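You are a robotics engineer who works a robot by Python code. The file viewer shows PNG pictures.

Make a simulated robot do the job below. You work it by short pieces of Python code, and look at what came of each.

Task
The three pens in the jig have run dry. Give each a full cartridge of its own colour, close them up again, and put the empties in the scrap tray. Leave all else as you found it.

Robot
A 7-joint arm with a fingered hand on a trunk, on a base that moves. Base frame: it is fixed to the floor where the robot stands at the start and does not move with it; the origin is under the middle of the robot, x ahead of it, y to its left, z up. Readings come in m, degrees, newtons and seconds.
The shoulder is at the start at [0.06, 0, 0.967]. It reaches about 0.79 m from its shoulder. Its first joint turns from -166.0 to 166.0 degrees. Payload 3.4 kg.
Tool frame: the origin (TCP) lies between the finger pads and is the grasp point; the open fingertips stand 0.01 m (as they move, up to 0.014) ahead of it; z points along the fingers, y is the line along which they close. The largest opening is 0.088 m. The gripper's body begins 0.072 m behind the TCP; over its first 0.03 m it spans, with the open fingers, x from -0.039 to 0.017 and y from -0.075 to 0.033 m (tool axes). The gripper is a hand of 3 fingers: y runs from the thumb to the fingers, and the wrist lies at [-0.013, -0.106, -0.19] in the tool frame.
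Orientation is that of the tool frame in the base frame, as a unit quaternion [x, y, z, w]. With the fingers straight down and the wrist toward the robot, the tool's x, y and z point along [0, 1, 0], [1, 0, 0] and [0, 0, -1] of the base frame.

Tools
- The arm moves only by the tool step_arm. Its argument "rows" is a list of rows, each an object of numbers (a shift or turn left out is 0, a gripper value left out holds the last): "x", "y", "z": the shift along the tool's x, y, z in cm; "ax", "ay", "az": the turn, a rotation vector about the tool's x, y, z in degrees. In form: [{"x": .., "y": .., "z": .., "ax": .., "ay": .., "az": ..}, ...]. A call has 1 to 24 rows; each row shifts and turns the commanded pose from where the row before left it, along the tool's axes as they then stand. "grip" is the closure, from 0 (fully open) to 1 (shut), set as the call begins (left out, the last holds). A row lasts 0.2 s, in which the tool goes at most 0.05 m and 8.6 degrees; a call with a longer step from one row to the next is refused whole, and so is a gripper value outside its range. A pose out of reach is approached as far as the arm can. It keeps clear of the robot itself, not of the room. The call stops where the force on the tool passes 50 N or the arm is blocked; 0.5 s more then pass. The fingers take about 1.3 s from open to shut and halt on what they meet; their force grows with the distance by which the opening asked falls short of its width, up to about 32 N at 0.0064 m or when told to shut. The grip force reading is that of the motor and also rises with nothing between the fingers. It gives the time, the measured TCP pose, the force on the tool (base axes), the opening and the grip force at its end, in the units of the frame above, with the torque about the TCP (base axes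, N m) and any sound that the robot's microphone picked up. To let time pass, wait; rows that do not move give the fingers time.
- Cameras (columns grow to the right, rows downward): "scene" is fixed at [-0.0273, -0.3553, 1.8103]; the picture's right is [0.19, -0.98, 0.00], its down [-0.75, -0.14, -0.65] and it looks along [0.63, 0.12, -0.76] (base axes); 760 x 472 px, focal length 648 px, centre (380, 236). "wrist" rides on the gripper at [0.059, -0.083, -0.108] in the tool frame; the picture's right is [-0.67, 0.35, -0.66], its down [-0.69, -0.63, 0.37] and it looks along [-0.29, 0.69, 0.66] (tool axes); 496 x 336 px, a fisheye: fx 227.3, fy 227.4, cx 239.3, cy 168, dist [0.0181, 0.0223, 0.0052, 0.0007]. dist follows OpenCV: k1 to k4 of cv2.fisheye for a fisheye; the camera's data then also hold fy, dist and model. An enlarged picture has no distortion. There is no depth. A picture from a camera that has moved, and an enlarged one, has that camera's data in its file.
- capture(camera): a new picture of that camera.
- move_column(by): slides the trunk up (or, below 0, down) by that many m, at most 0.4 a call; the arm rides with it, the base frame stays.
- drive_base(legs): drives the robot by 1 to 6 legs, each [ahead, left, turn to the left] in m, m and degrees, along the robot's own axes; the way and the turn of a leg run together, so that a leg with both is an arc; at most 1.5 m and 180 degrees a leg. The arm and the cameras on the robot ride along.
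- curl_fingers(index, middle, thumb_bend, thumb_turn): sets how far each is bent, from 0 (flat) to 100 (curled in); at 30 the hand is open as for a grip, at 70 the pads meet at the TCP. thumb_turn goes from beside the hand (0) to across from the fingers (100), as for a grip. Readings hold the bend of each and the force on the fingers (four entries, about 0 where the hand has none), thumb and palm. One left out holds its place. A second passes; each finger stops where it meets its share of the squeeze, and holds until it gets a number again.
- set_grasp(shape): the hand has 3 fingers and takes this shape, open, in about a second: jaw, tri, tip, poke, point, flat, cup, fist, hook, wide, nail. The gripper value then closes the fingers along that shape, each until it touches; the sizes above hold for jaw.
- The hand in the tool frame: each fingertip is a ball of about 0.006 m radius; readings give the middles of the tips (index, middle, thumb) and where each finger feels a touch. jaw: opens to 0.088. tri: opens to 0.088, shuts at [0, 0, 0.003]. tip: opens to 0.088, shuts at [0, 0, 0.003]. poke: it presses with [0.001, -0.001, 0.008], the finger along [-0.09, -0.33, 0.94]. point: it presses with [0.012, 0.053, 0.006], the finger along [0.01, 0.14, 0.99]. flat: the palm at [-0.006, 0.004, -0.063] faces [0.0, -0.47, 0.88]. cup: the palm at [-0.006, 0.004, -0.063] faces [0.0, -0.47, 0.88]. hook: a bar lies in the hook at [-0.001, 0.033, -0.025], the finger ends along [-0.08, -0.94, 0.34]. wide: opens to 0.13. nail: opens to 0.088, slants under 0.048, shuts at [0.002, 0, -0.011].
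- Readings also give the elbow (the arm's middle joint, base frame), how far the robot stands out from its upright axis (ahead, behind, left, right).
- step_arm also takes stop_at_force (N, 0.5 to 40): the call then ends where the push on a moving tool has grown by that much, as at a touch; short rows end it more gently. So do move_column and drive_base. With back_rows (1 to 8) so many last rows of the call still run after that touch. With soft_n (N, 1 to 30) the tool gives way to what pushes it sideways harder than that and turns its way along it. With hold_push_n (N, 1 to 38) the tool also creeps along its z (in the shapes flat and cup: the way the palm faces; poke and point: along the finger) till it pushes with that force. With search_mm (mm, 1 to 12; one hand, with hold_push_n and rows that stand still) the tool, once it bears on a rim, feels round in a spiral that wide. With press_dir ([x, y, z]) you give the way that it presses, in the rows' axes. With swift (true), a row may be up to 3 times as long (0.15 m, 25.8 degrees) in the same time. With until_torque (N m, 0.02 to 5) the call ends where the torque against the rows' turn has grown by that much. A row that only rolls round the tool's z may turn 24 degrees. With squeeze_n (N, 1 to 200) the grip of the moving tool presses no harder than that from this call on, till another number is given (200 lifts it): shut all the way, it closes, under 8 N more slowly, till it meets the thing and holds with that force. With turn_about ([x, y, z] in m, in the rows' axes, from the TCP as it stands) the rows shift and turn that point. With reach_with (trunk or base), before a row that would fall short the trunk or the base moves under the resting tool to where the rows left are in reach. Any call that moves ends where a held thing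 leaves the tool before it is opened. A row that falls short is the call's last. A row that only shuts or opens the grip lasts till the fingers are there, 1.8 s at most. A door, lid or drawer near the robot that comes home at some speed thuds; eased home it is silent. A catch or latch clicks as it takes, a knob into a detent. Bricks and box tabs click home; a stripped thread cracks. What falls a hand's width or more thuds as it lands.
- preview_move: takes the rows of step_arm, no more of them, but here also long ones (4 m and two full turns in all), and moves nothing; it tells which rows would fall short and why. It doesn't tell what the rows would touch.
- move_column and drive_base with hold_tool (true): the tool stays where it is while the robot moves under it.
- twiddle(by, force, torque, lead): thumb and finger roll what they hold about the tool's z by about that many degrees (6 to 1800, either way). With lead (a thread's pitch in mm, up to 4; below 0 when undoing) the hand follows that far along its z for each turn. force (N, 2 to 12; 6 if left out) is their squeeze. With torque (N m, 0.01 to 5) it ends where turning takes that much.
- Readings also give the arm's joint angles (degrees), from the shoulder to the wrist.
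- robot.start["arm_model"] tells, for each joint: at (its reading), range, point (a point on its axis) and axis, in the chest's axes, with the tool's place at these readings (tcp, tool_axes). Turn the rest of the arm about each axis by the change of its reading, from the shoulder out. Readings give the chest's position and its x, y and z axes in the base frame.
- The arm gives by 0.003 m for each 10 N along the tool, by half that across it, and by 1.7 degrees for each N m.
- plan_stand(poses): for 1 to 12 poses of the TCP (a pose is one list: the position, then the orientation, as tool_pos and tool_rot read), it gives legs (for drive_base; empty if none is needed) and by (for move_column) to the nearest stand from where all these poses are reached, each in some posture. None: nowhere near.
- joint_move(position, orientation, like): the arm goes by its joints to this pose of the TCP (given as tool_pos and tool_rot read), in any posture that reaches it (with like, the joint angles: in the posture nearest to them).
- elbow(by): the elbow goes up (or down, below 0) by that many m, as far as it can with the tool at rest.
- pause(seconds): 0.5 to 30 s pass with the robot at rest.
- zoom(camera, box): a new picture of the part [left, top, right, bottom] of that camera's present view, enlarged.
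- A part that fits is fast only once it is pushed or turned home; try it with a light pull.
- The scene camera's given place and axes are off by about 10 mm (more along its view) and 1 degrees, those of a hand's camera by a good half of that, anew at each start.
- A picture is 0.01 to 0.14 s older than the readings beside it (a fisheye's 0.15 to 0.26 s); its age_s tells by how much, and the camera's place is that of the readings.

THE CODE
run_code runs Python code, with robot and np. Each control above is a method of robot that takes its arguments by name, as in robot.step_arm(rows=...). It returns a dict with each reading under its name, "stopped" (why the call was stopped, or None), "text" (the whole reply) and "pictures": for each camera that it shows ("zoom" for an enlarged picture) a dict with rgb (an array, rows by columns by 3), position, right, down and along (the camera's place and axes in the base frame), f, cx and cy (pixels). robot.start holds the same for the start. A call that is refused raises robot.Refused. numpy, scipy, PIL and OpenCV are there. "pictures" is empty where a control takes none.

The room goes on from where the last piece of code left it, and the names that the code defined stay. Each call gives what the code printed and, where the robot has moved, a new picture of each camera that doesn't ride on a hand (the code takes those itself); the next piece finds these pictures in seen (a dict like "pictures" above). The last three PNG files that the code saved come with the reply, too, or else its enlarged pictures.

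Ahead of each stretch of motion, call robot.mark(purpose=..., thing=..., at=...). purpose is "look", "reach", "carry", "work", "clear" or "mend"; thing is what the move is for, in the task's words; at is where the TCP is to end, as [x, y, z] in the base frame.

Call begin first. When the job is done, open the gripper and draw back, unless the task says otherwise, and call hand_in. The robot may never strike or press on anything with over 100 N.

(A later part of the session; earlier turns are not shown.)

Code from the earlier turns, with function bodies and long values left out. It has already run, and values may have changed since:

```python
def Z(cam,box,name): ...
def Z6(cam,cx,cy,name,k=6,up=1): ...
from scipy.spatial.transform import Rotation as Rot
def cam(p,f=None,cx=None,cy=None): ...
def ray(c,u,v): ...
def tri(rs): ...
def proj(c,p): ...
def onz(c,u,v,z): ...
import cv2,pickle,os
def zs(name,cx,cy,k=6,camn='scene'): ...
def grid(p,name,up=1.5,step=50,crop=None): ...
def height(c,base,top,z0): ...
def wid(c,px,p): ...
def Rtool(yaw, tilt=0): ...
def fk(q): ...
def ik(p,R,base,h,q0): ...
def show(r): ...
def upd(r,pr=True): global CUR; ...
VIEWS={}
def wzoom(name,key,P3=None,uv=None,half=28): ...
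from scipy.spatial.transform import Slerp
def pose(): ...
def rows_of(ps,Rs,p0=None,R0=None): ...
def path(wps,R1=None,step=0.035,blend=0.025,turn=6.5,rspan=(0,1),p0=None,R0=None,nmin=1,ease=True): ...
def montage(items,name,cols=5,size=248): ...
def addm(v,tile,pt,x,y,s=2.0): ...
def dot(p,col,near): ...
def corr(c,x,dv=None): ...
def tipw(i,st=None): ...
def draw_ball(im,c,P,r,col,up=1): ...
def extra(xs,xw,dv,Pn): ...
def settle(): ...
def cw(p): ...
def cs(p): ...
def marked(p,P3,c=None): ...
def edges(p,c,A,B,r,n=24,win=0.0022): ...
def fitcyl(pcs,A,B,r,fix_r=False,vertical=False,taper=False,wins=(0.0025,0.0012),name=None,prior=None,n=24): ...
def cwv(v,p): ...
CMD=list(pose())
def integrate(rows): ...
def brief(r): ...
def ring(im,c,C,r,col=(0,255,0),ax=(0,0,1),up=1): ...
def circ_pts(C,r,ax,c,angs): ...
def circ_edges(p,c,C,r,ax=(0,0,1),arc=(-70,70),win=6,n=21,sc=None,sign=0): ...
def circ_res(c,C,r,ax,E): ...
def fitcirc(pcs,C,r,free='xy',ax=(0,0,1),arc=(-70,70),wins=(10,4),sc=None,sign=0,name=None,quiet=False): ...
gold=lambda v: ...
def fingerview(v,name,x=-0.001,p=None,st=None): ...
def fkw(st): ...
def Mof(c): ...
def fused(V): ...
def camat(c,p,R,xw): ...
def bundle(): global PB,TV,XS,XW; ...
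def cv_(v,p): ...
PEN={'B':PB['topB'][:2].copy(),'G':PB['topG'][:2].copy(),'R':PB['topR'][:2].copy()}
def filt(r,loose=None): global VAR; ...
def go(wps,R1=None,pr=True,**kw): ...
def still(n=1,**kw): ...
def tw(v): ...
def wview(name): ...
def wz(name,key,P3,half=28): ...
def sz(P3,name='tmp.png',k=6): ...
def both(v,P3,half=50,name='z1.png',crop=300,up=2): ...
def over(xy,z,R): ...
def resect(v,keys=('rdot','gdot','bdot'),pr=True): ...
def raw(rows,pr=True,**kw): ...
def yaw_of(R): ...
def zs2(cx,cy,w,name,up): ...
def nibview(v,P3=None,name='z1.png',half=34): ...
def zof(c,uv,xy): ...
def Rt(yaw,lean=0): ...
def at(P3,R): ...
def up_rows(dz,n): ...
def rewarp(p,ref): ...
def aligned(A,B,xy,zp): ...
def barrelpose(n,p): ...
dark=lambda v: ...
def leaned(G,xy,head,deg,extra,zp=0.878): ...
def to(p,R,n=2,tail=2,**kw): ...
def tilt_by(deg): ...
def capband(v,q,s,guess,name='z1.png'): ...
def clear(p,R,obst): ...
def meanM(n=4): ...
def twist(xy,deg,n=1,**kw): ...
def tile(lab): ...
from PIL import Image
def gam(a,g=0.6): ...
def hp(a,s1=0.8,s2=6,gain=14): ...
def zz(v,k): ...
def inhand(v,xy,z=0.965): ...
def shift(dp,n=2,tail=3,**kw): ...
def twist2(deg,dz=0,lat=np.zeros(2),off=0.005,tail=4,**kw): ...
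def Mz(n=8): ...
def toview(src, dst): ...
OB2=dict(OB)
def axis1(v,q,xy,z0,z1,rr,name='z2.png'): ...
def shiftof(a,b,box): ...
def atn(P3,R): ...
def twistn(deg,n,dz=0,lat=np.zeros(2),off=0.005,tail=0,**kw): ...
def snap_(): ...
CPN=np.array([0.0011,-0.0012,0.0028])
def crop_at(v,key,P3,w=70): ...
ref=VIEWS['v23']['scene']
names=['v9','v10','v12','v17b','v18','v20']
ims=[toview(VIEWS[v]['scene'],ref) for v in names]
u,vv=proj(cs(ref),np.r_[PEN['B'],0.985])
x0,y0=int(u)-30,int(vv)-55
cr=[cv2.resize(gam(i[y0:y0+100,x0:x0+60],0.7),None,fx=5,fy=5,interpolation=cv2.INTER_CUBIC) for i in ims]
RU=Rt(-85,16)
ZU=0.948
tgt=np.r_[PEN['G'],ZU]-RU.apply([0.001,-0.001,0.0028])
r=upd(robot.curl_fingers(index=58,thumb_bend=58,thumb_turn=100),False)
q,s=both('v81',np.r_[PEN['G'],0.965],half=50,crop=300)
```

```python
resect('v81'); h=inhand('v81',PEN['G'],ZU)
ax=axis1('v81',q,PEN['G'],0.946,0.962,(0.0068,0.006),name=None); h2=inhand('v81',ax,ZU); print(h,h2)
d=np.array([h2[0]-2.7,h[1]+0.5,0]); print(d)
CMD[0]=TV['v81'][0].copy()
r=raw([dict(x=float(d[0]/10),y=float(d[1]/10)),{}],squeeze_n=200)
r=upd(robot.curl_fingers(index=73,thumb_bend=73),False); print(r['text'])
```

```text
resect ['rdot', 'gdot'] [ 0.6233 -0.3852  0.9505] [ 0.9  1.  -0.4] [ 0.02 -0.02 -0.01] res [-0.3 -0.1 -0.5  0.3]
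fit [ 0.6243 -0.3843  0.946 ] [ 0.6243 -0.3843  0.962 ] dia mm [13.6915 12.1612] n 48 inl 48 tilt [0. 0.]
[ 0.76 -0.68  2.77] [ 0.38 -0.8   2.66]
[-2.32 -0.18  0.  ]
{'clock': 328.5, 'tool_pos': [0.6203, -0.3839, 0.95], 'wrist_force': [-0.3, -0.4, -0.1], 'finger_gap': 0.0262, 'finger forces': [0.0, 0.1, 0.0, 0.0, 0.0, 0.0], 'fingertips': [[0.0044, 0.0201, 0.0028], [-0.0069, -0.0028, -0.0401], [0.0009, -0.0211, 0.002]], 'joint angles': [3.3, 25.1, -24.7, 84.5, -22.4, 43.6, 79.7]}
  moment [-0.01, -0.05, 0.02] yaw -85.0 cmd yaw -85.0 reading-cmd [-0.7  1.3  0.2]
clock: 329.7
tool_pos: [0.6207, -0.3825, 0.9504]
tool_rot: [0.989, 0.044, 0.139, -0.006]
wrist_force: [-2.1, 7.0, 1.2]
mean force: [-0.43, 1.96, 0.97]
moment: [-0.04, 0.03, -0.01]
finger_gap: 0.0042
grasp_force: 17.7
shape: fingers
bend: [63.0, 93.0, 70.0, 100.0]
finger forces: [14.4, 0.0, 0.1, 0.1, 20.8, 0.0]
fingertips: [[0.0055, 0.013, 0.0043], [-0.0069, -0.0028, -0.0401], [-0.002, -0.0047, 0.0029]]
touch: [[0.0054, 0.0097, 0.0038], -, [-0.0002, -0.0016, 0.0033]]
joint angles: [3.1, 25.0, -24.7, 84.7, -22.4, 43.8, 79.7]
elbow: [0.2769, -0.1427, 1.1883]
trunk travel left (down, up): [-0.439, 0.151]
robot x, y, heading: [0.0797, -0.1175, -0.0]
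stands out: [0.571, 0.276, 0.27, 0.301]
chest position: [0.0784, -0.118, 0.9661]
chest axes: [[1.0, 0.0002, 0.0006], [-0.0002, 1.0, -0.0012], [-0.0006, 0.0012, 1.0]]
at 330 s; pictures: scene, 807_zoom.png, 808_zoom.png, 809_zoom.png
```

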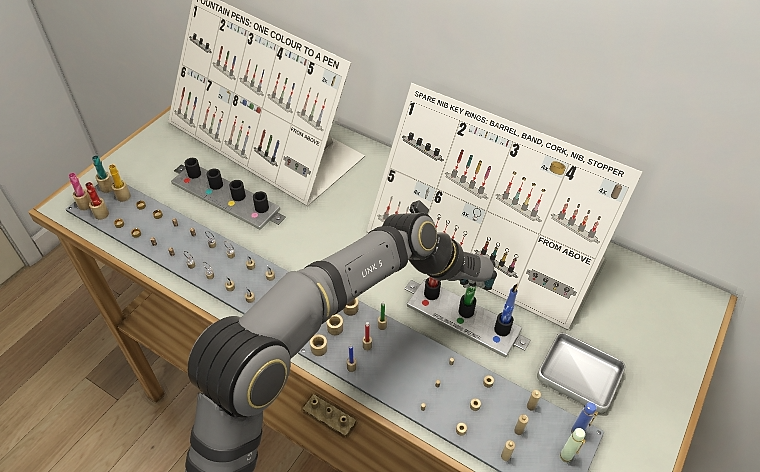

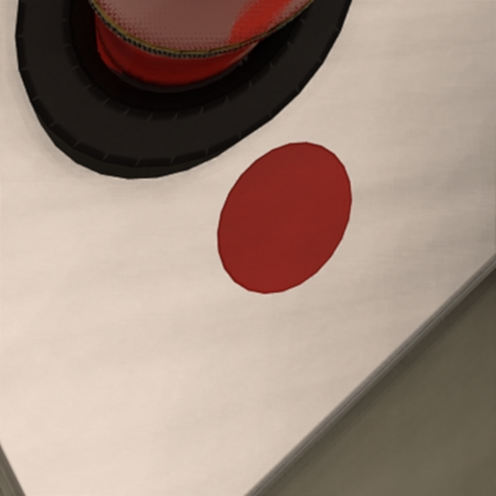

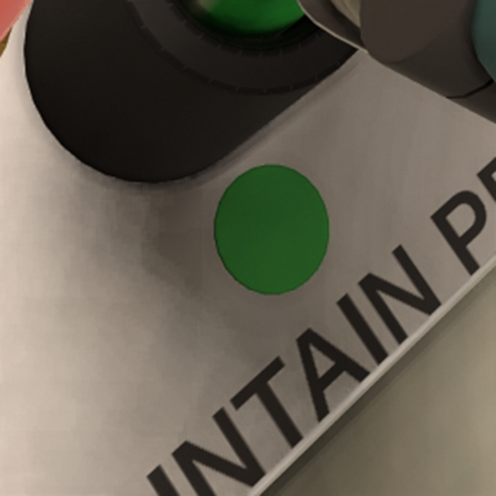

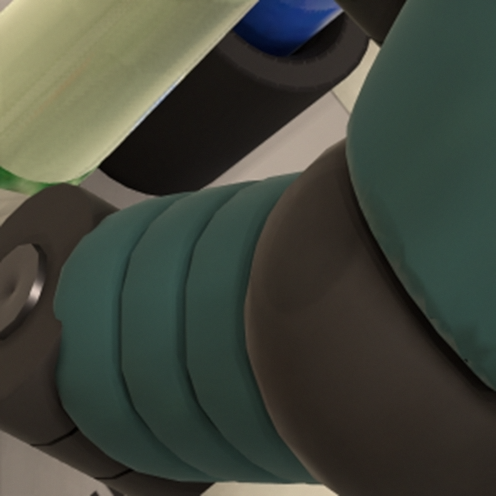

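```python
r=upd(robot.curl_fingers(index=55,thumb_bend=55),False); brief(r)
RH=Rt(-65,40); tgt=np.r_[PEN['G']+np.array([-0.01,-0.005]),1.06]
sl=Slerp([0,1],Rot.concatenate([CMD[1],RH]))
robot.mark(purpose='reach',thing='green pen grip section',at=[float(x) for x in tgt])
r=go([CMD[0]+np.array([0,0,0.06]),tgt],RH,rspan=(0.15,1),turn=6.5)
r=upd(robot.set_grasp(shape='hook'),False); print(r['text'])
settle(); p=wview('v82'); s=robot.zoom(camera='scene',box=[400,170,560,269])['pictures']['zoom']
Image.fromarray(np.vstack([cv2.resize(p['rgb'],(992,672),interpolation=cv2.INTER_CUBIC),cv2.resize(s['rgb'],(992,616))])).save('z1.png')
```

```text
{'clock': 330.7, 'tool_pos': [0.6211, -0.3851, 0.9484], 'wrist_force': [-0.1, -0.5, -0.3], 'mean force': [-0.62, 1.95, 0.48], 'finger_gap': 0.0321, 'finger forces': [0.0, 0.0, 0.0, 0.0, 0.1, 0.1], 'fingertips': [[0.0046, 0.0225, 0.0029], [-0.0069, -0.0028, -0.0401], [-0.0006, -0.0246, 0.0016]], 'joint angles': [3.3, 25.1, -24.7, 84.6, -22.4, 43.6, 79.7]}
{'clock': 332.7, 'tool_pos': [0.6141, -0.39, 1.0602], 'wrist_force': [0.6, -0.7, -0.1], 'finger_gap': 0.031, 'finger forces': [0.1, 0.0, 0.0, 0.0, 0.0, 0.1], 'fingertips': [[0.0046, 0.0225, 0.0029], [-0.0069, -0.0028, -0.0401], [-0.0005, -0.0232, 0.0022]], 'joint angles': [27.9, 9.2, -9.7, 91.0, 22.3, 30.1, 28.0]}
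  rows 7 est [ 0.6146 -0.3895  1.06  ] reading-cmd [-0.6 -0.6  0.2] [ 0.02  0.13 -0.15]
clock: 334.3
tool_pos: [0.614, -0.3903, 1.0601]
tool_rot: [0.918, 0.203, 0.333, -0.073]
wrist_force: [-0.3, 0.2, 1.0]
moment: [0.01, -0.05, 0.01]
finger_gap: 0.04
grasp_force: 0.0
shape: hook
bend: [57.0, 50.0, 76.0, 14.0]
finger forces: [0.0, 0.1, 0.1, 0.0, 0.1, 0.1]
fingertips: [[0.0073, 0.0293, -0.0124], [-0.0089, 0.033, -0.0067], [0.0396, 0.041, -0.0345]]
joint angles: [27.9, 9.2, -9.7, 91.1, 22.4, 30.0, 27.9]
elbow: [0.2029, -0.1594, 1.2191]
trunk travel left (down, up): [-0.439, 0.151]
robot x, y, heading: [0.0797, -0.1176, -0.0]
stands out: [0.569, 0.276, 0.27, 0.345]
chest position: [0.0788, -0.1195, 0.9655]
chest axes: [[1.0, 0.0, 0.0004], [0.0, 1.0, -0.0002], [-0.0004, 0.0002, 1.0]]
at 334 s; pictures: scene, z1.png
```

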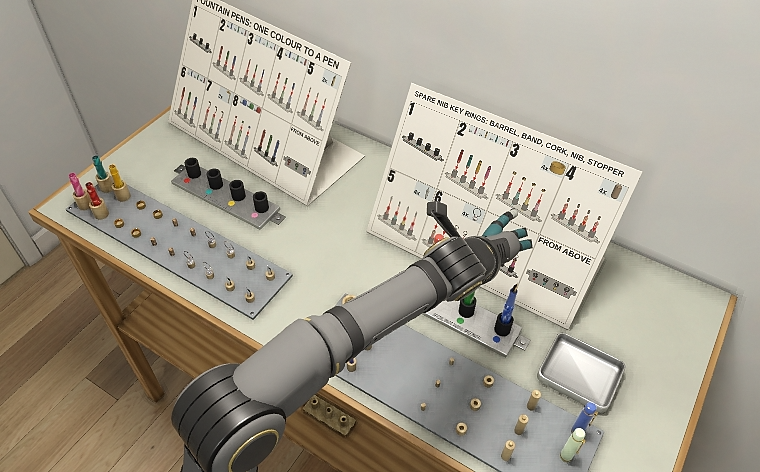

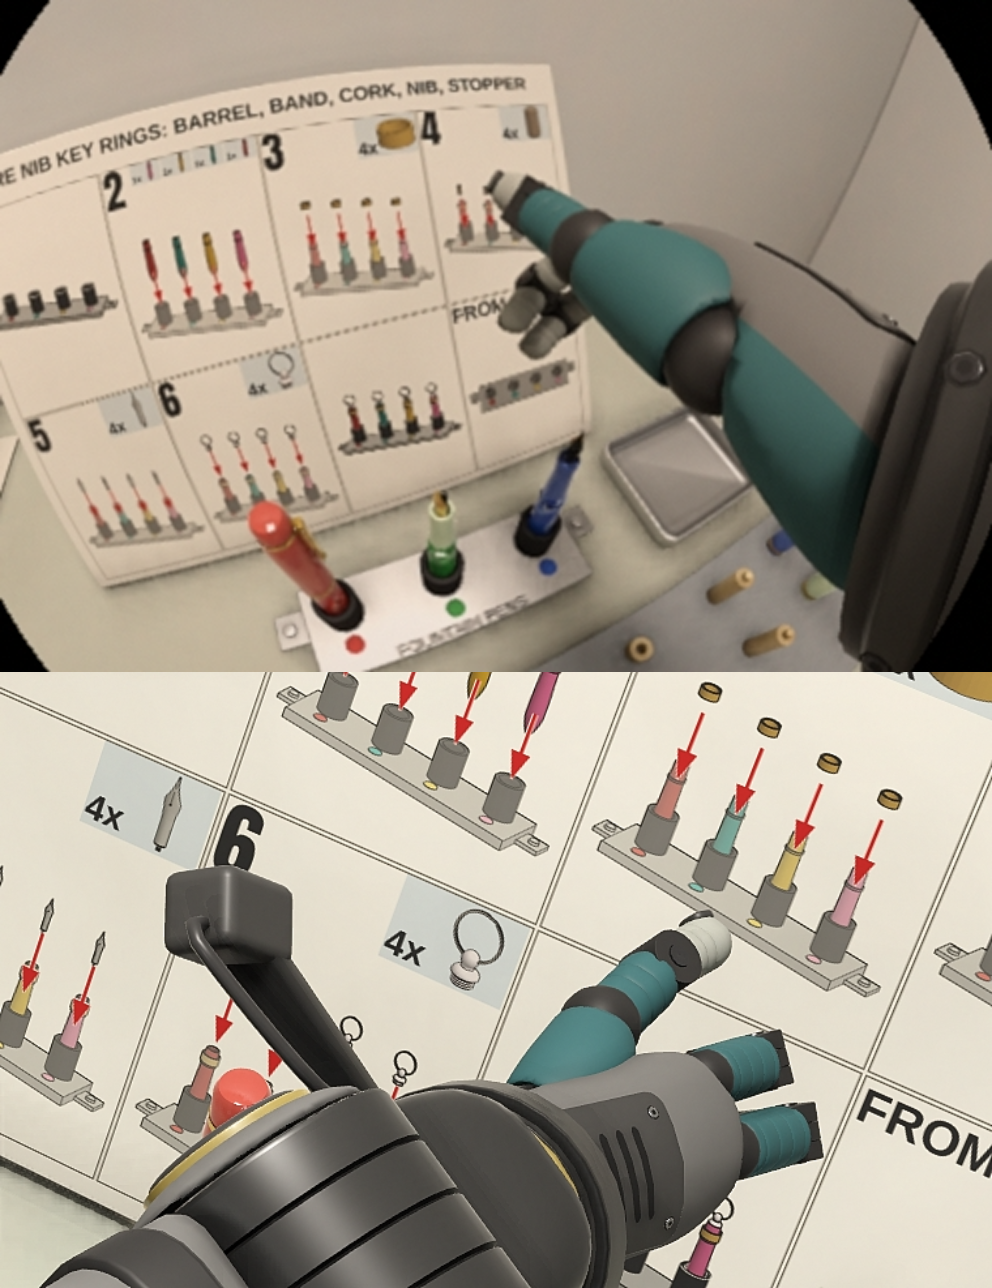

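```python
robot.mark(purpose='look',thing='hook grip for the grip section',at=[float(x) for x in CMD[0]])
for g_ in (0.6,1.0):
    r=upd(robot.step_arm(rows=[{}],grip=g_,squeeze_n=200),False); print(g_,r['clock'],r['bend'],r['fingertips'],r['finger_gap'],r['grasp_force'],r['finger forces'])
settle(); p=wview('v83'); q=robot.zoom(camera='wrist',box=[240,90,380,230])['pictures']['zoom']; s=robot.zoom(camera='scene',box=[450,200,560,268])['pictures']['zoom']
Image.fromarray(np.hstack([cv2.resize(q['rgb'],(700,700),interpolation=cv2.INTER_CUBIC),cv2.resize(s['rgb'],(1127,700))])).save('z1.png')
```

```text
0.6 335.8 [84.0, 82.0, 76.0, 13.0] [[0.0058, 0.007, -0.0322], [-0.0087, 0.0079, -0.0279], [0.0396, 0.041, -0.0345]] 0.0159 0.1 [0.0, 0.0, 0.1, 0.0, 0.0, 0.1]
1.0 337.5 [100.0, 100.0, 81.0, 14.0] [[0.0065, 0.0024, -0.0501], [-0.0076, 0.0026, -0.0493], [0.034, 0.0442, -0.0363]] 0.0001 32.3 [0.0, 0.1, 0.0, 0.0, 0.0, 0.0]
at 337 s; pictures: scene, z1.png
```

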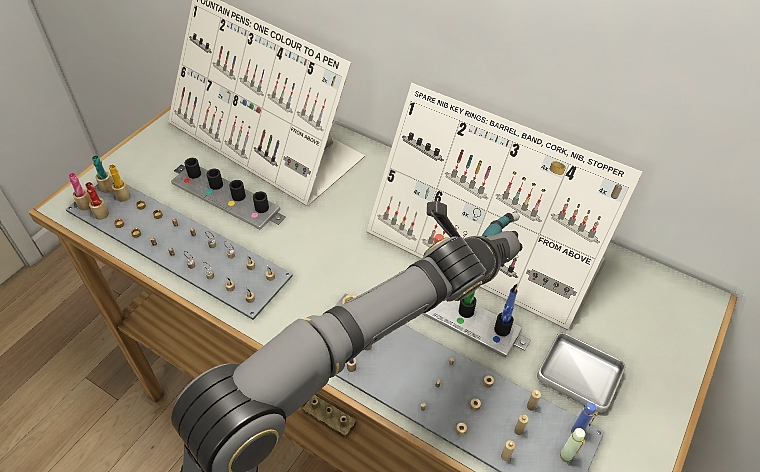

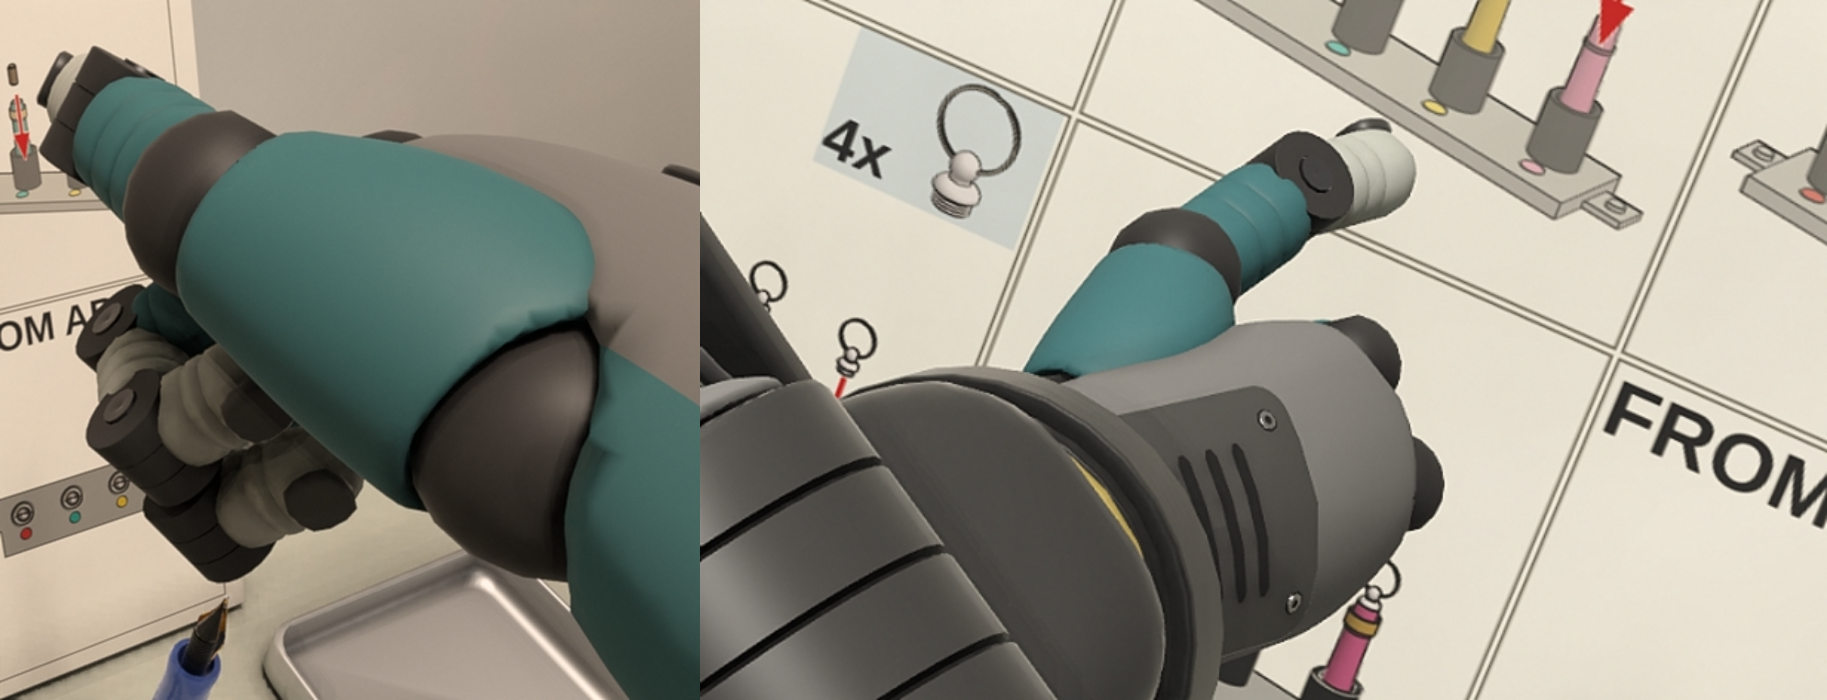

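```python
def tool_hit(v,pic,uv,xplane):
    o,d=ray(cv_(v,pic),*uv); p,R=TV[v]; o=R.inv().apply(np.array(o)-p); d=R.inv().apply(d); t=(xplane-o[0])/d[0]; return np.round((o+t*d)*1000,1)
k=496/700
for nm,uv in (('PIP disc',(105,320)),('DIP disc',(118,402))):
    print(nm,[tool_hit('v83',q,(uv[0]*k,uv[1]*k),xp) for xp in (0.012,0.014)])
print('middle nail',tool_hit('v83',q,(320*k,500*k),-0.0076))
print(VIEWS['v81']['zooms'].keys())
q81=VIEWS['v81']['zooms']['a']; k=496/720
for nm,uv,xp in (('idx DIP',(398,108),0.011),('mid DIP',(562,318),-0.001)): print(nm,tool_hit('v81',q81,(uv[0]*k,uv[1]*k),xp))
q74=VIEWS['v74']['zooms']['a']
for nm,uv,xp in (('idx DIP',(467,90),0.0065),('mid DIP',(615,262),-0.0005)): print(nm,tool_hit('v74',q74,(uv[0]*k,uv[1]*k),xp))
# scene view of the knuckles
def tool_hit_s(pic,uv,xplane,v='v83'):
    o,d=ray(cs(pic),*uv); p,R=TV[v]; o=R.inv().apply(np.array(o)-p); d=R.inv().apply(d); t=(xplane-o[0])/d[0]; return np.round((o+t*d)*1000,1)
k2=760/1127
print('MCP idx',tool_hit_s(s,((1365-700)*k2,350*k2),0.008),'MCP mid',tool_hit_s(s,((1408-700)*k2,485*k2),-0.012))
Image.fromarray(cv2.resize(gam(VIEWS['v81']['full']['rgb'][80:300,200:470],0.8),None,fx=4,fy=4,interpolation=cv2.INTER_CUBIC)).save('z1.png')
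```

```text
PIP disc [array([ 12. ,  27.1, -24.6]), array([ 14. ,  22.1, -28.1])]
DIP disc [array([ 12. ,   2.2, -35.6]), array([ 14. ,  -1.6, -38.6])]
middle nail [ -7.6  -3.1 -51. ]
dict_keys(['a', 'rdot', 'gdot', 'bdot'])
idx DIP [11.  28.  -9.2]
mid DIP [ -1.    1.8 -28.4]
idx DIP [ 6.5 27.6 -7. ]
mid DIP [ -0.5   0.3 -29.2]
MCP idx [ 8.  48.9 -5.8] MCP mid [-12.   45.4 -23.1]
at 337 s; pictures: z1.png
```

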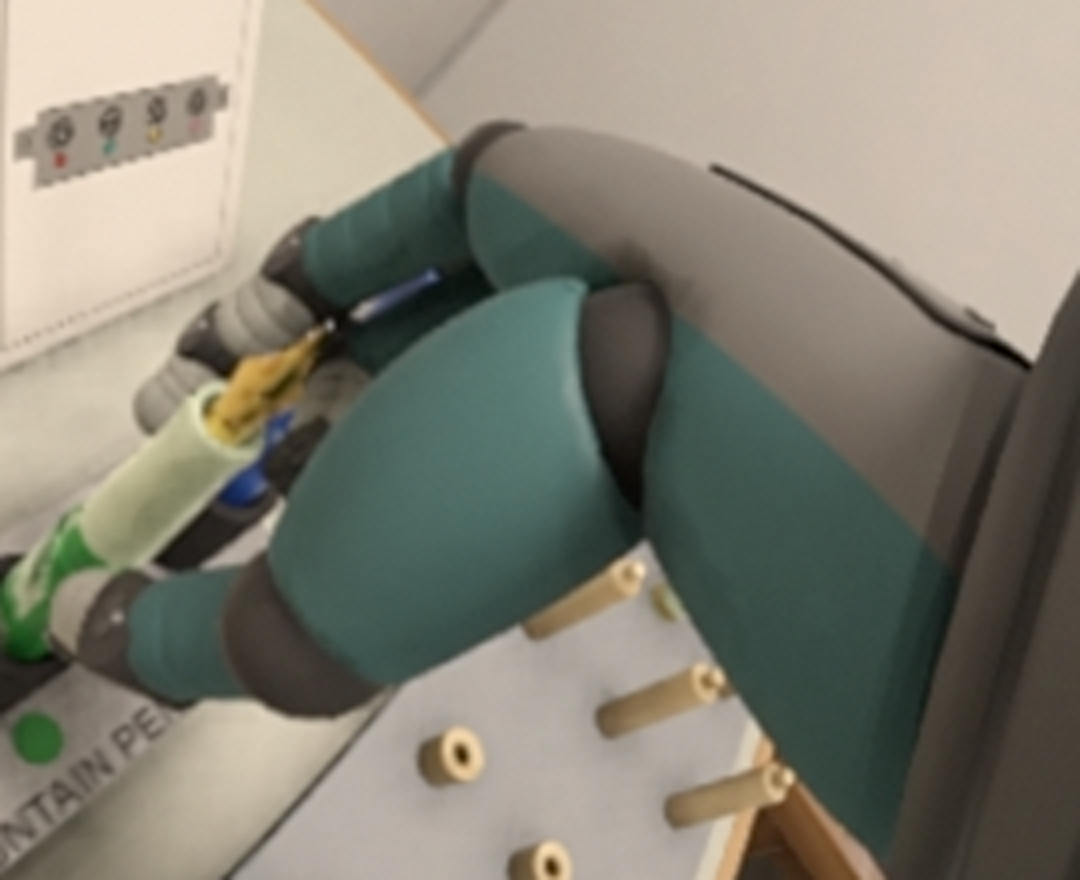

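```python
r=upd(robot.set_grasp(shape='nail'),False); print(r['fingertips'],r['bend'])
RU=Rt(-85,20); tgt=np.r_[PEN['G'],1.012]-RU.apply([0.002,0,-0.009])
robot.mark(purpose='reach',thing='green pen grip section',at=[float(x) for x in tgt])
r=go([tgt+np.array([0,0,0.02])],RU,turn=7,grip=0.78,tail=1); print(r['bend'],r['finger_gap'])
settle(); p=wview('v84'); q=robot.zoom(camera='wrist',box=[200,120,340,260])['pictures']['zoom']; s=sz(CMD[0]); os.remove('tmp.png')
Image.fromarray(np.hstack([cv2.resize(gam(q['rgb'],0.8),(700,700),interpolation=cv2.INTER_CUBIC),cv2.resize(gam(s['rgb'],0.8),(1127,700))])).save('z1.png')
```

```text
[[0.0012, 0.045, 0.0033], [-0.0061, -0.0026, -0.0408], [0.0058, -0.044, 0.0033]] [34.0, 94.0, 33.0, 90.0]
{'clock': 340.5, 'tool_pos': [0.6251, -0.3839, 1.0224], 'wrist_force': [0.1, -0.5, -1.3], 'finger_gap': 0.0195, 'finger forces': [0.1, 0.0, 0.0, 0.0, 0.0, 0.1], 'fingertips': [[0.0024, 0.0151, -0.0103], [-0.0074, -0.003, -0.0389], [0.0016, -0.018, -0.0114]], 'joint angles': [6.5, 20.9, -21.5, 77.0, -20.3, 50.3, 75.6]}
  rows 7 est [ 0.6257 -0.3842  1.0228] reading-cmd [-0.8  0.4 -0.5] [-0.33 -0.07  0.18]
[71.0, 93.0, 50.0, 100.0] 0.0195
at 340 s; pictures: scene, z1.png
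```

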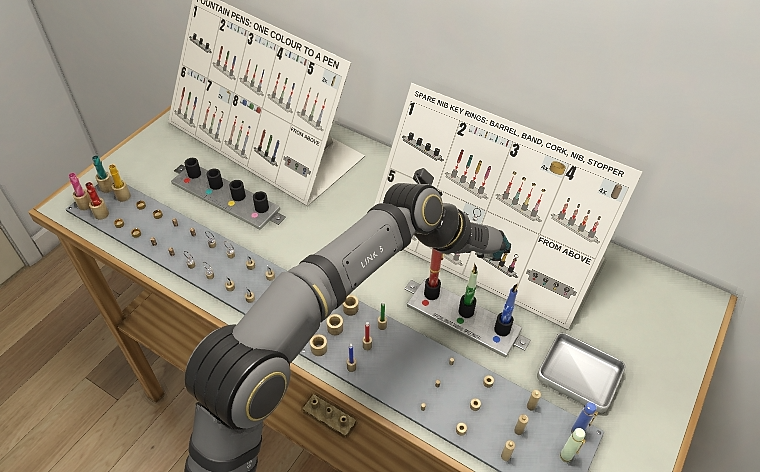

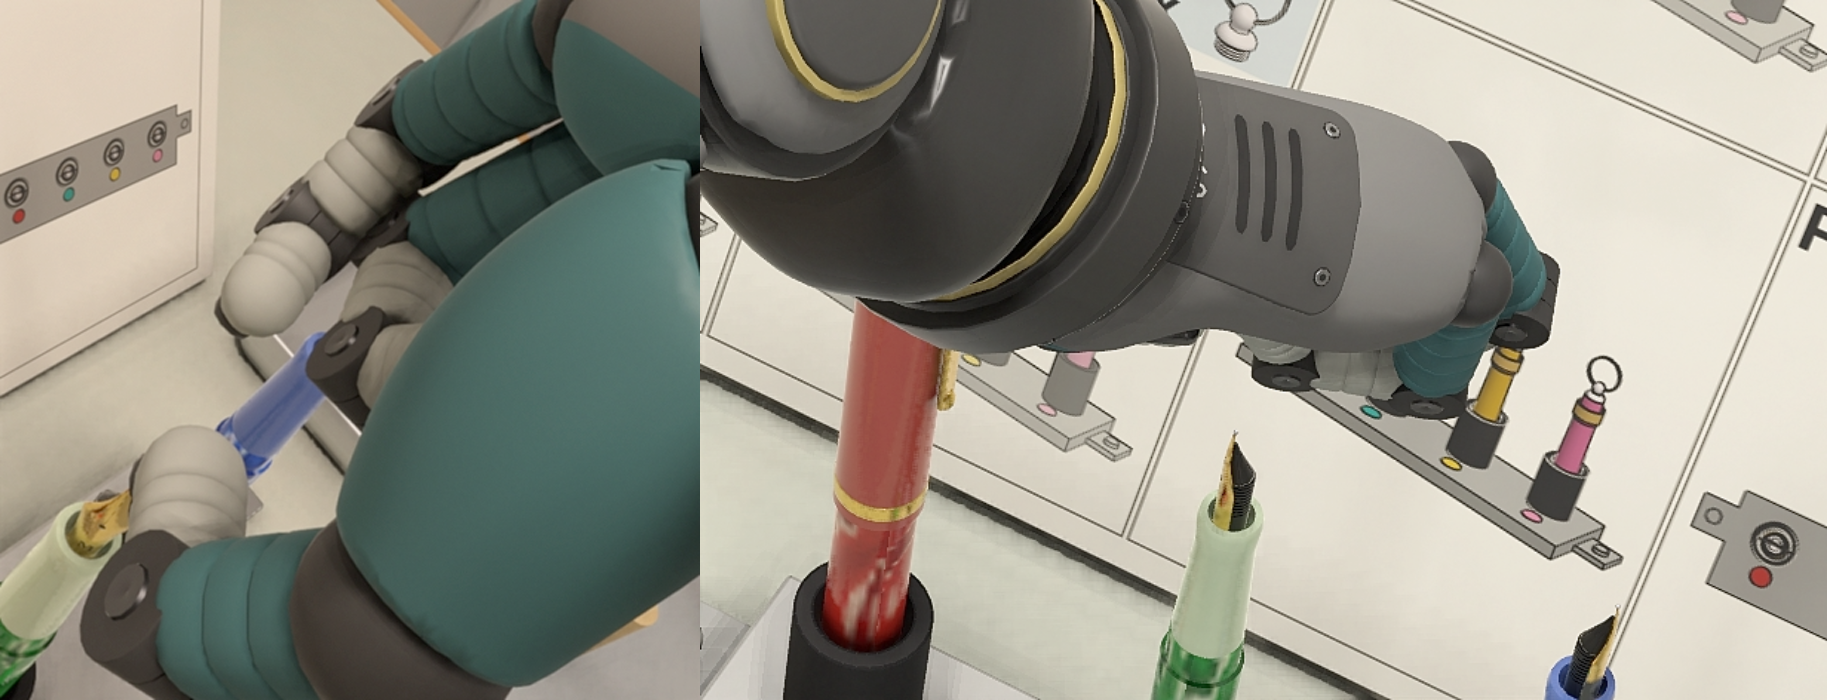

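```python
CPL=np.array([0.0022,-0.001,-0.0108])
for lean,zc in ((22,0.948),(22,0.953),(30,0.948)):
    for yw in range(-105,-29,10):
        R_=Rt(yw,lean); p_=np.r_[PEN['G'],zc]-R_.apply(CPL); c_=clear(p_,R_,OB2); print(lean,zc,yw,{k:v for k,v in c_.items() if v<40})
```

```text
22 0.948 -105 {'red': 4, 'blue': 18, 'self': 8}
22 0.948 -95 {'red': 12, 'blue': 18, 'self': 8}
22 0.948 -85 {'red': 14, 'blue': 16, 'self': 8}
22 0.948 -75 {'red': 19, 'blue': 16, 'self': 8}
22 0.948 -65 {'red': 26, 'blue': 11, 'self': 8}
22 0.948 -55 {'red': 35, 'blue': 0, 'self': 8}
22 0.948 -45 {'blue': 0, 'self': 8}
22 0.948 -35 {'blue': 6, 'self': 8}
22 0.953 -105 {'red': 4, 'blue': 18, 'self': 12}
22 0.953 -95 {'red': 15, 'blue': 18, 'self': 12}
22 0.953 -85 {'red': 19, 'blue': 16, 'self': 12}
22 0.953 -75 {'red': 23, 'blue': 16, 'self': 12}
22 0.953 -65 {'red': 30, 'blue': 11, 'self': 12}
22 0.953 -55 {'red': 38, 'blue': 0, 'self': 12}
22 0.953 -45 {'blue': 0, 'self': 12}
22 0.953 -35 {'blue': 6, 'self': 12}
30 0.948 -105 {'red': 11, 'blue': 18, 'self': 13}
30 0.948 -95 {'red': 15, 'blue': 17, 'self': 13}
30 0.948 -85 {'red': 20, 'blue': 14, 'self': 13}
30 0.948 -75 {'red': 27, 'blue': 12, 'self': 13}
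30 0.948 -65 {'red': 36, 'blue': 10, 'self': 13}
30 0.948 -55 {'blue': 3, 'self': 13}
30 0.948 -45 {'blue': 0, 'self': 13}
30 0.948 -35 {'blue': 4, 'self': 13}
at 340 s; pictures: none, as the robot has not moved
```

```python
RU=Rt(-94,22); ZU=0.948; tgt=np.r_[PEN['G'],ZU]-RU.apply(CPL)
robot.mark(purpose='reach',thing='green pen grip section',at=[float(x) for x in tgt])
r=go([tgt+np.array([0,0,0.06]),tgt],RU,rspan=(0,0.4),step=0.02,blend=0.01,grip=0.73,tail=1)
q,s=both('v85',np.r_[PEN['G'],0.965],half=50,crop=300)
resect('v85'); h=inhand('v85',PEN['G'],ZU)
ax=axis1('v85',q,PEN['G'],0.950,0.966,(0.0066,0.0059),name='z2.png'); h2=inhand('v85',ax,ZU); print(h,h2)
```

```text
{'clock': 342.2, 'tool_pos': [0.6273, -0.3852, 0.9369], 'wrist_force': [0.2, -0.2, -0.3], 'finger_gap': 0.0233, 'finger forces': [0.0, 0.1, 0.1, 0.0, 0.0, 0.0], 'fingertips': [[0.0018, 0.0179, -0.0096], [-0.0074, -0.003, -0.0389], [0.0011, -0.0178, -0.0115]], 'joint angles': [0.4, 26.5, -26.5, 86.8, -27.0, 41.5, 96.2]}
  rows 7 est [ 0.6268 -0.3855  0.9371] reading-cmd [ 0.7  0.3 -0.3] [ 0.18 -0.04  0.07]
resect ['bdot'] [ 0.6269 -0.3856  0.9373] [-0.1 -0.3  0.3] [-0.01  0.    0.  ] res [ 0.2 -0.2]
fit [ 0.6238 -0.3842  0.95  ] [ 0.6238 -0.3842  0.966 ] dia mm [13.1524 11.5601] n 48 inl 47 tilt [0. 0.]
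[  1.93  -1.06 -10.76] [  1.12  -1.23 -11.09]
at 342 s; pictures: scene, z1.png, z2.png
```

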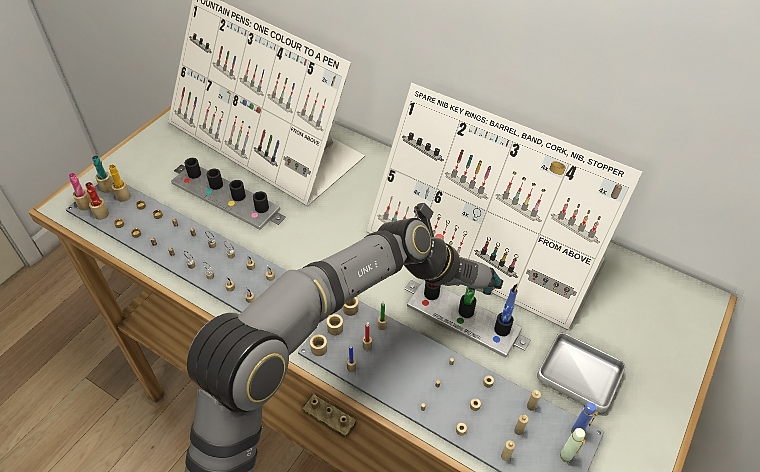

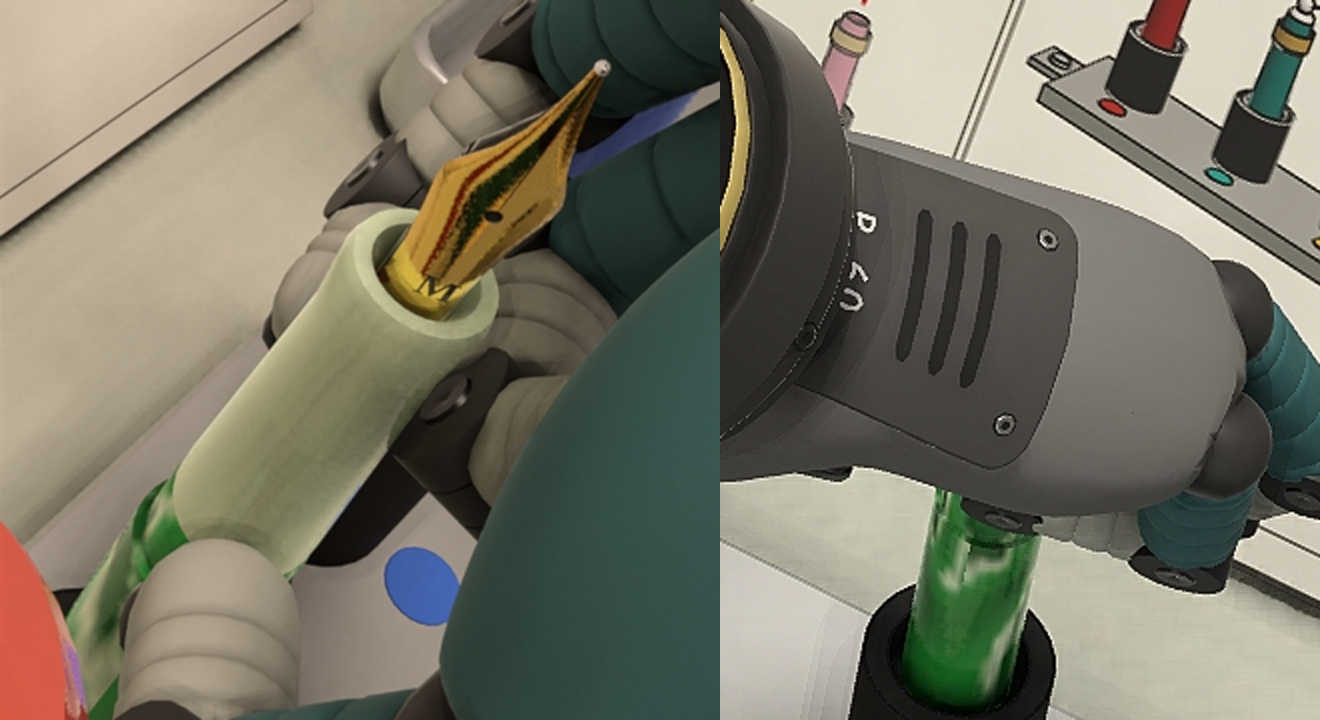

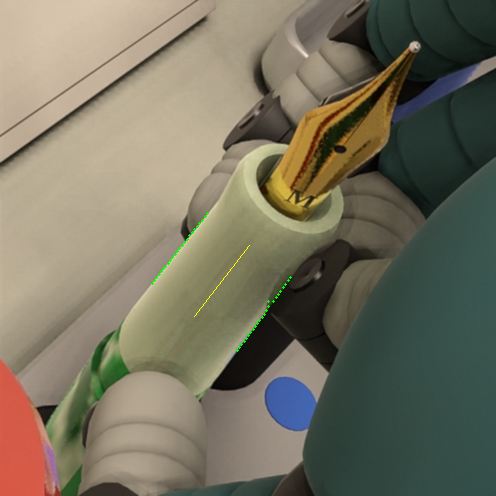

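```python
print(CMD[0], CMD[1].as_quat(), CPN, CPL)
print(robot.start.keys())
print(robot.start['text'][:3000])
```

```text
[ 0.6268 -0.3855  0.9371] [ 0.981  -0.0342  0.1908  0.0063] [ 0.0011 -0.0012  0.0028] [ 0.0022 -0.001  -0.0108]
dict_keys(['stopped', 'text', 'clock', 'tool_pos', 'tool_rot', 'wrist_force', 'moment', 'finger_gap', 'grasp_force', 'shape', 'bend', 'finger forces', 'fingertips', 'joint angles', 'elbow', 'trunk travel left (down, up)', 'robot x, y, heading', 'stands out', 'chest position', 'chest axes', 'pictures', 'arm_model'])
clock: 0.0
tool_pos: [0.1803, -0.3264, 1.0296]
tool_rot: [0.707, 0.707, -0.001, 0.0]
wrist_force: [0.0, -0.1, 0.2]
moment: [-0.02, 0.01, 0.04]
finger_gap: 0.0875
grasp_force: 0.0
shape: jaw
bend: [30.0, 30.0, 30.0, 97.0]
finger forces: [0.0, 0.0, 0.0, 0.0, 0.1, 0.0]
fingertips: [[0.005, 0.049, 0.0022], [-0.0094, 0.05, 0.0026], [0.0004, -0.0501, 0.0008]]
joint angles: [18.4, -3.7, -66.4, 99.0, 34.0, 80.6, -90.1]
elbow: [0.0486, -0.0272, 1.2253]
trunk travel left (down, up): [-0.44, 0.15]
robot x, y, heading: [-0.0027, -0.0017, 0.1]
stands out: [0.245, 0.245, 0.237, 0.375]
chest position: [-0.0005, 0.0002, 0.9661]
chest axes: [[1.0, 0.0, 0.0009], [0.0, 1.0, -0.0001], [-0.0009, 0.0001, 1.0]]
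at 342 s; pictures: none, as the robot has not moved
```

```python
import inspect
from PIL import Image
r=robot.capture(camera='scene'); Image.fromarray(r['pictures']['scene']['rgb']).resize((1520,944),Image.LANCZOS).save('a1.png')
r=robot.capture(camera='wrist'); Image.fromarray(r['pictures']['wrist']['rgb']).resize((992,672),Image.LANCZOS).save('a2.png')
```

```text
at 342 s; pictures: a1.png, a2.png
```

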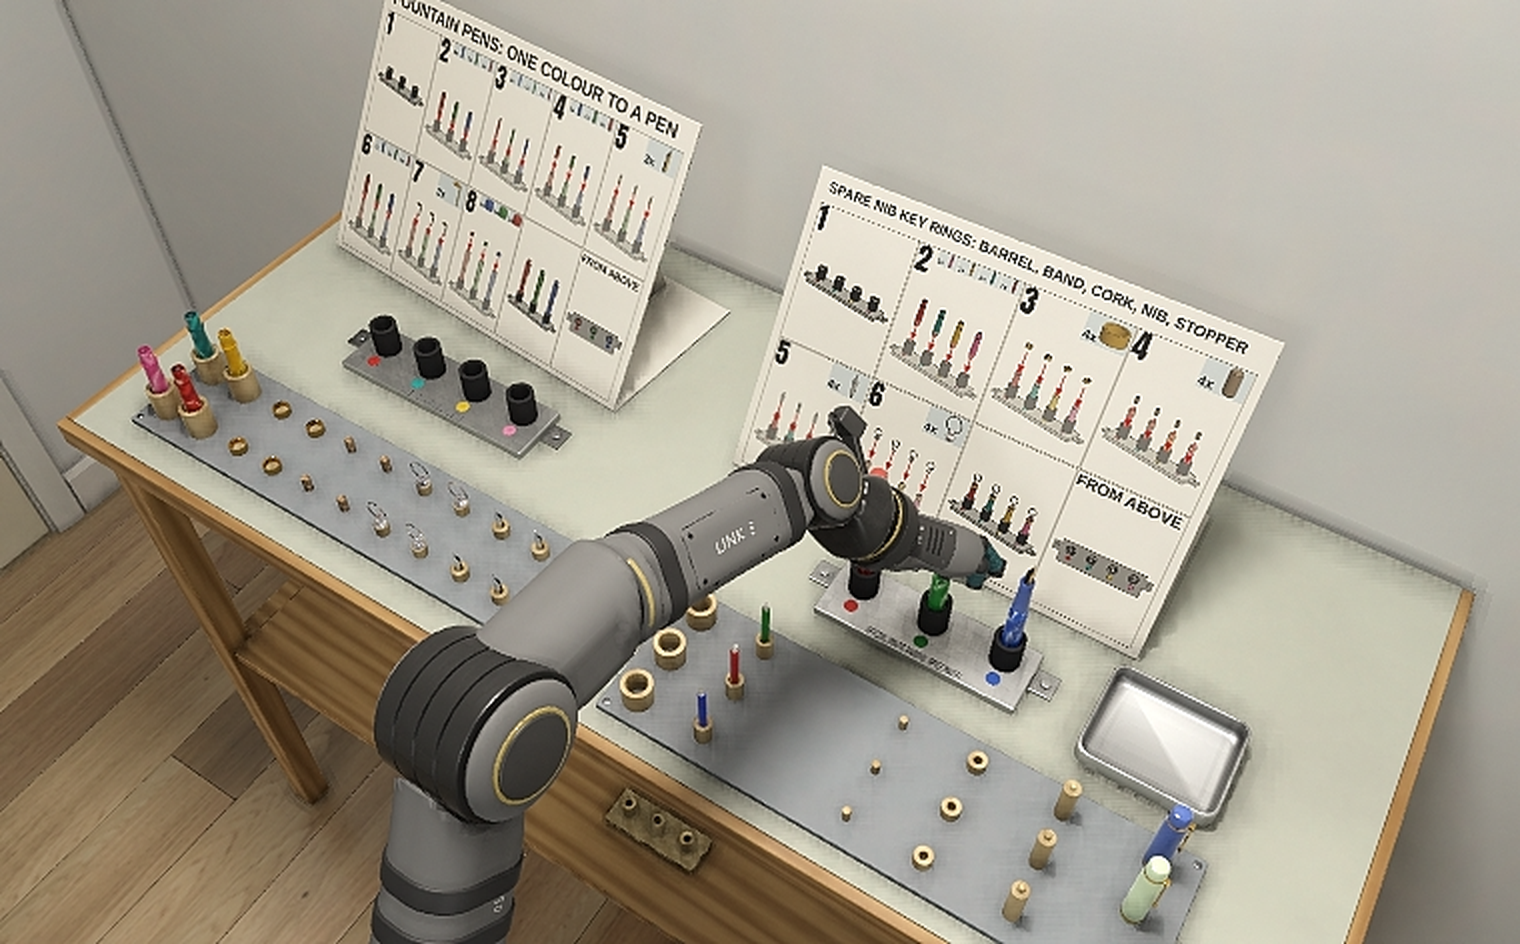

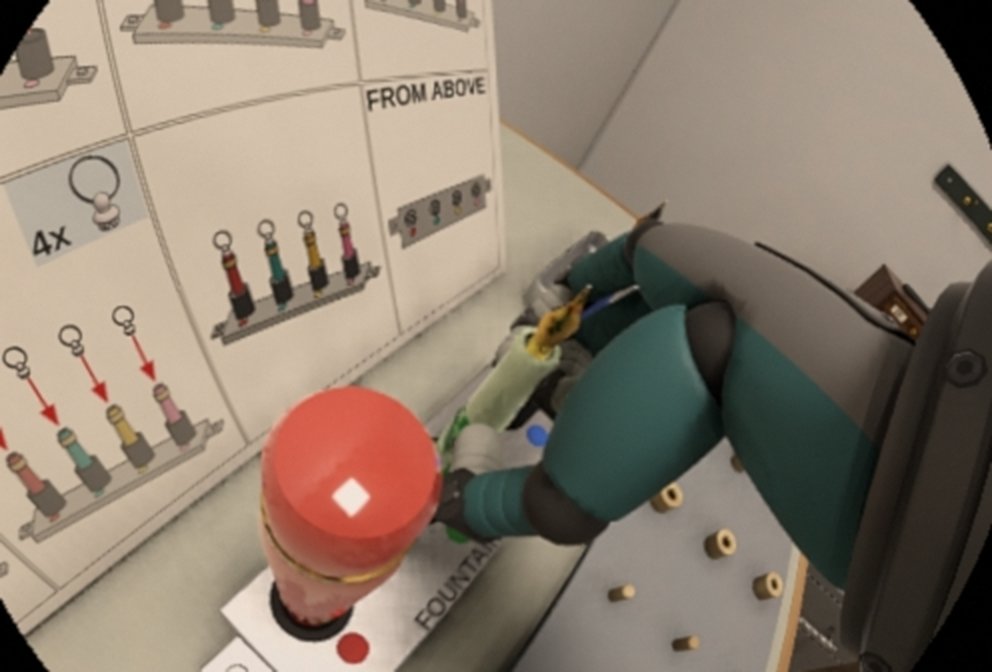

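```python
def Zs(box,name):
    r=robot.zoom(camera='scene',box=box); im=r['pictures']['zoom']['rgb']; Image.fromarray(im).resize((im.shape[1]*2,im.shape[0]*2),Image.LANCZOS).save(name); return im
Zs([185,0,295,90],'a1.png'); Zs([250,30,360,130],'a2.png'); Zs([170,60,290,165],'a3.png')
```

```text
at 342 s; pictures: a1.png, a2.png, a3.png
```

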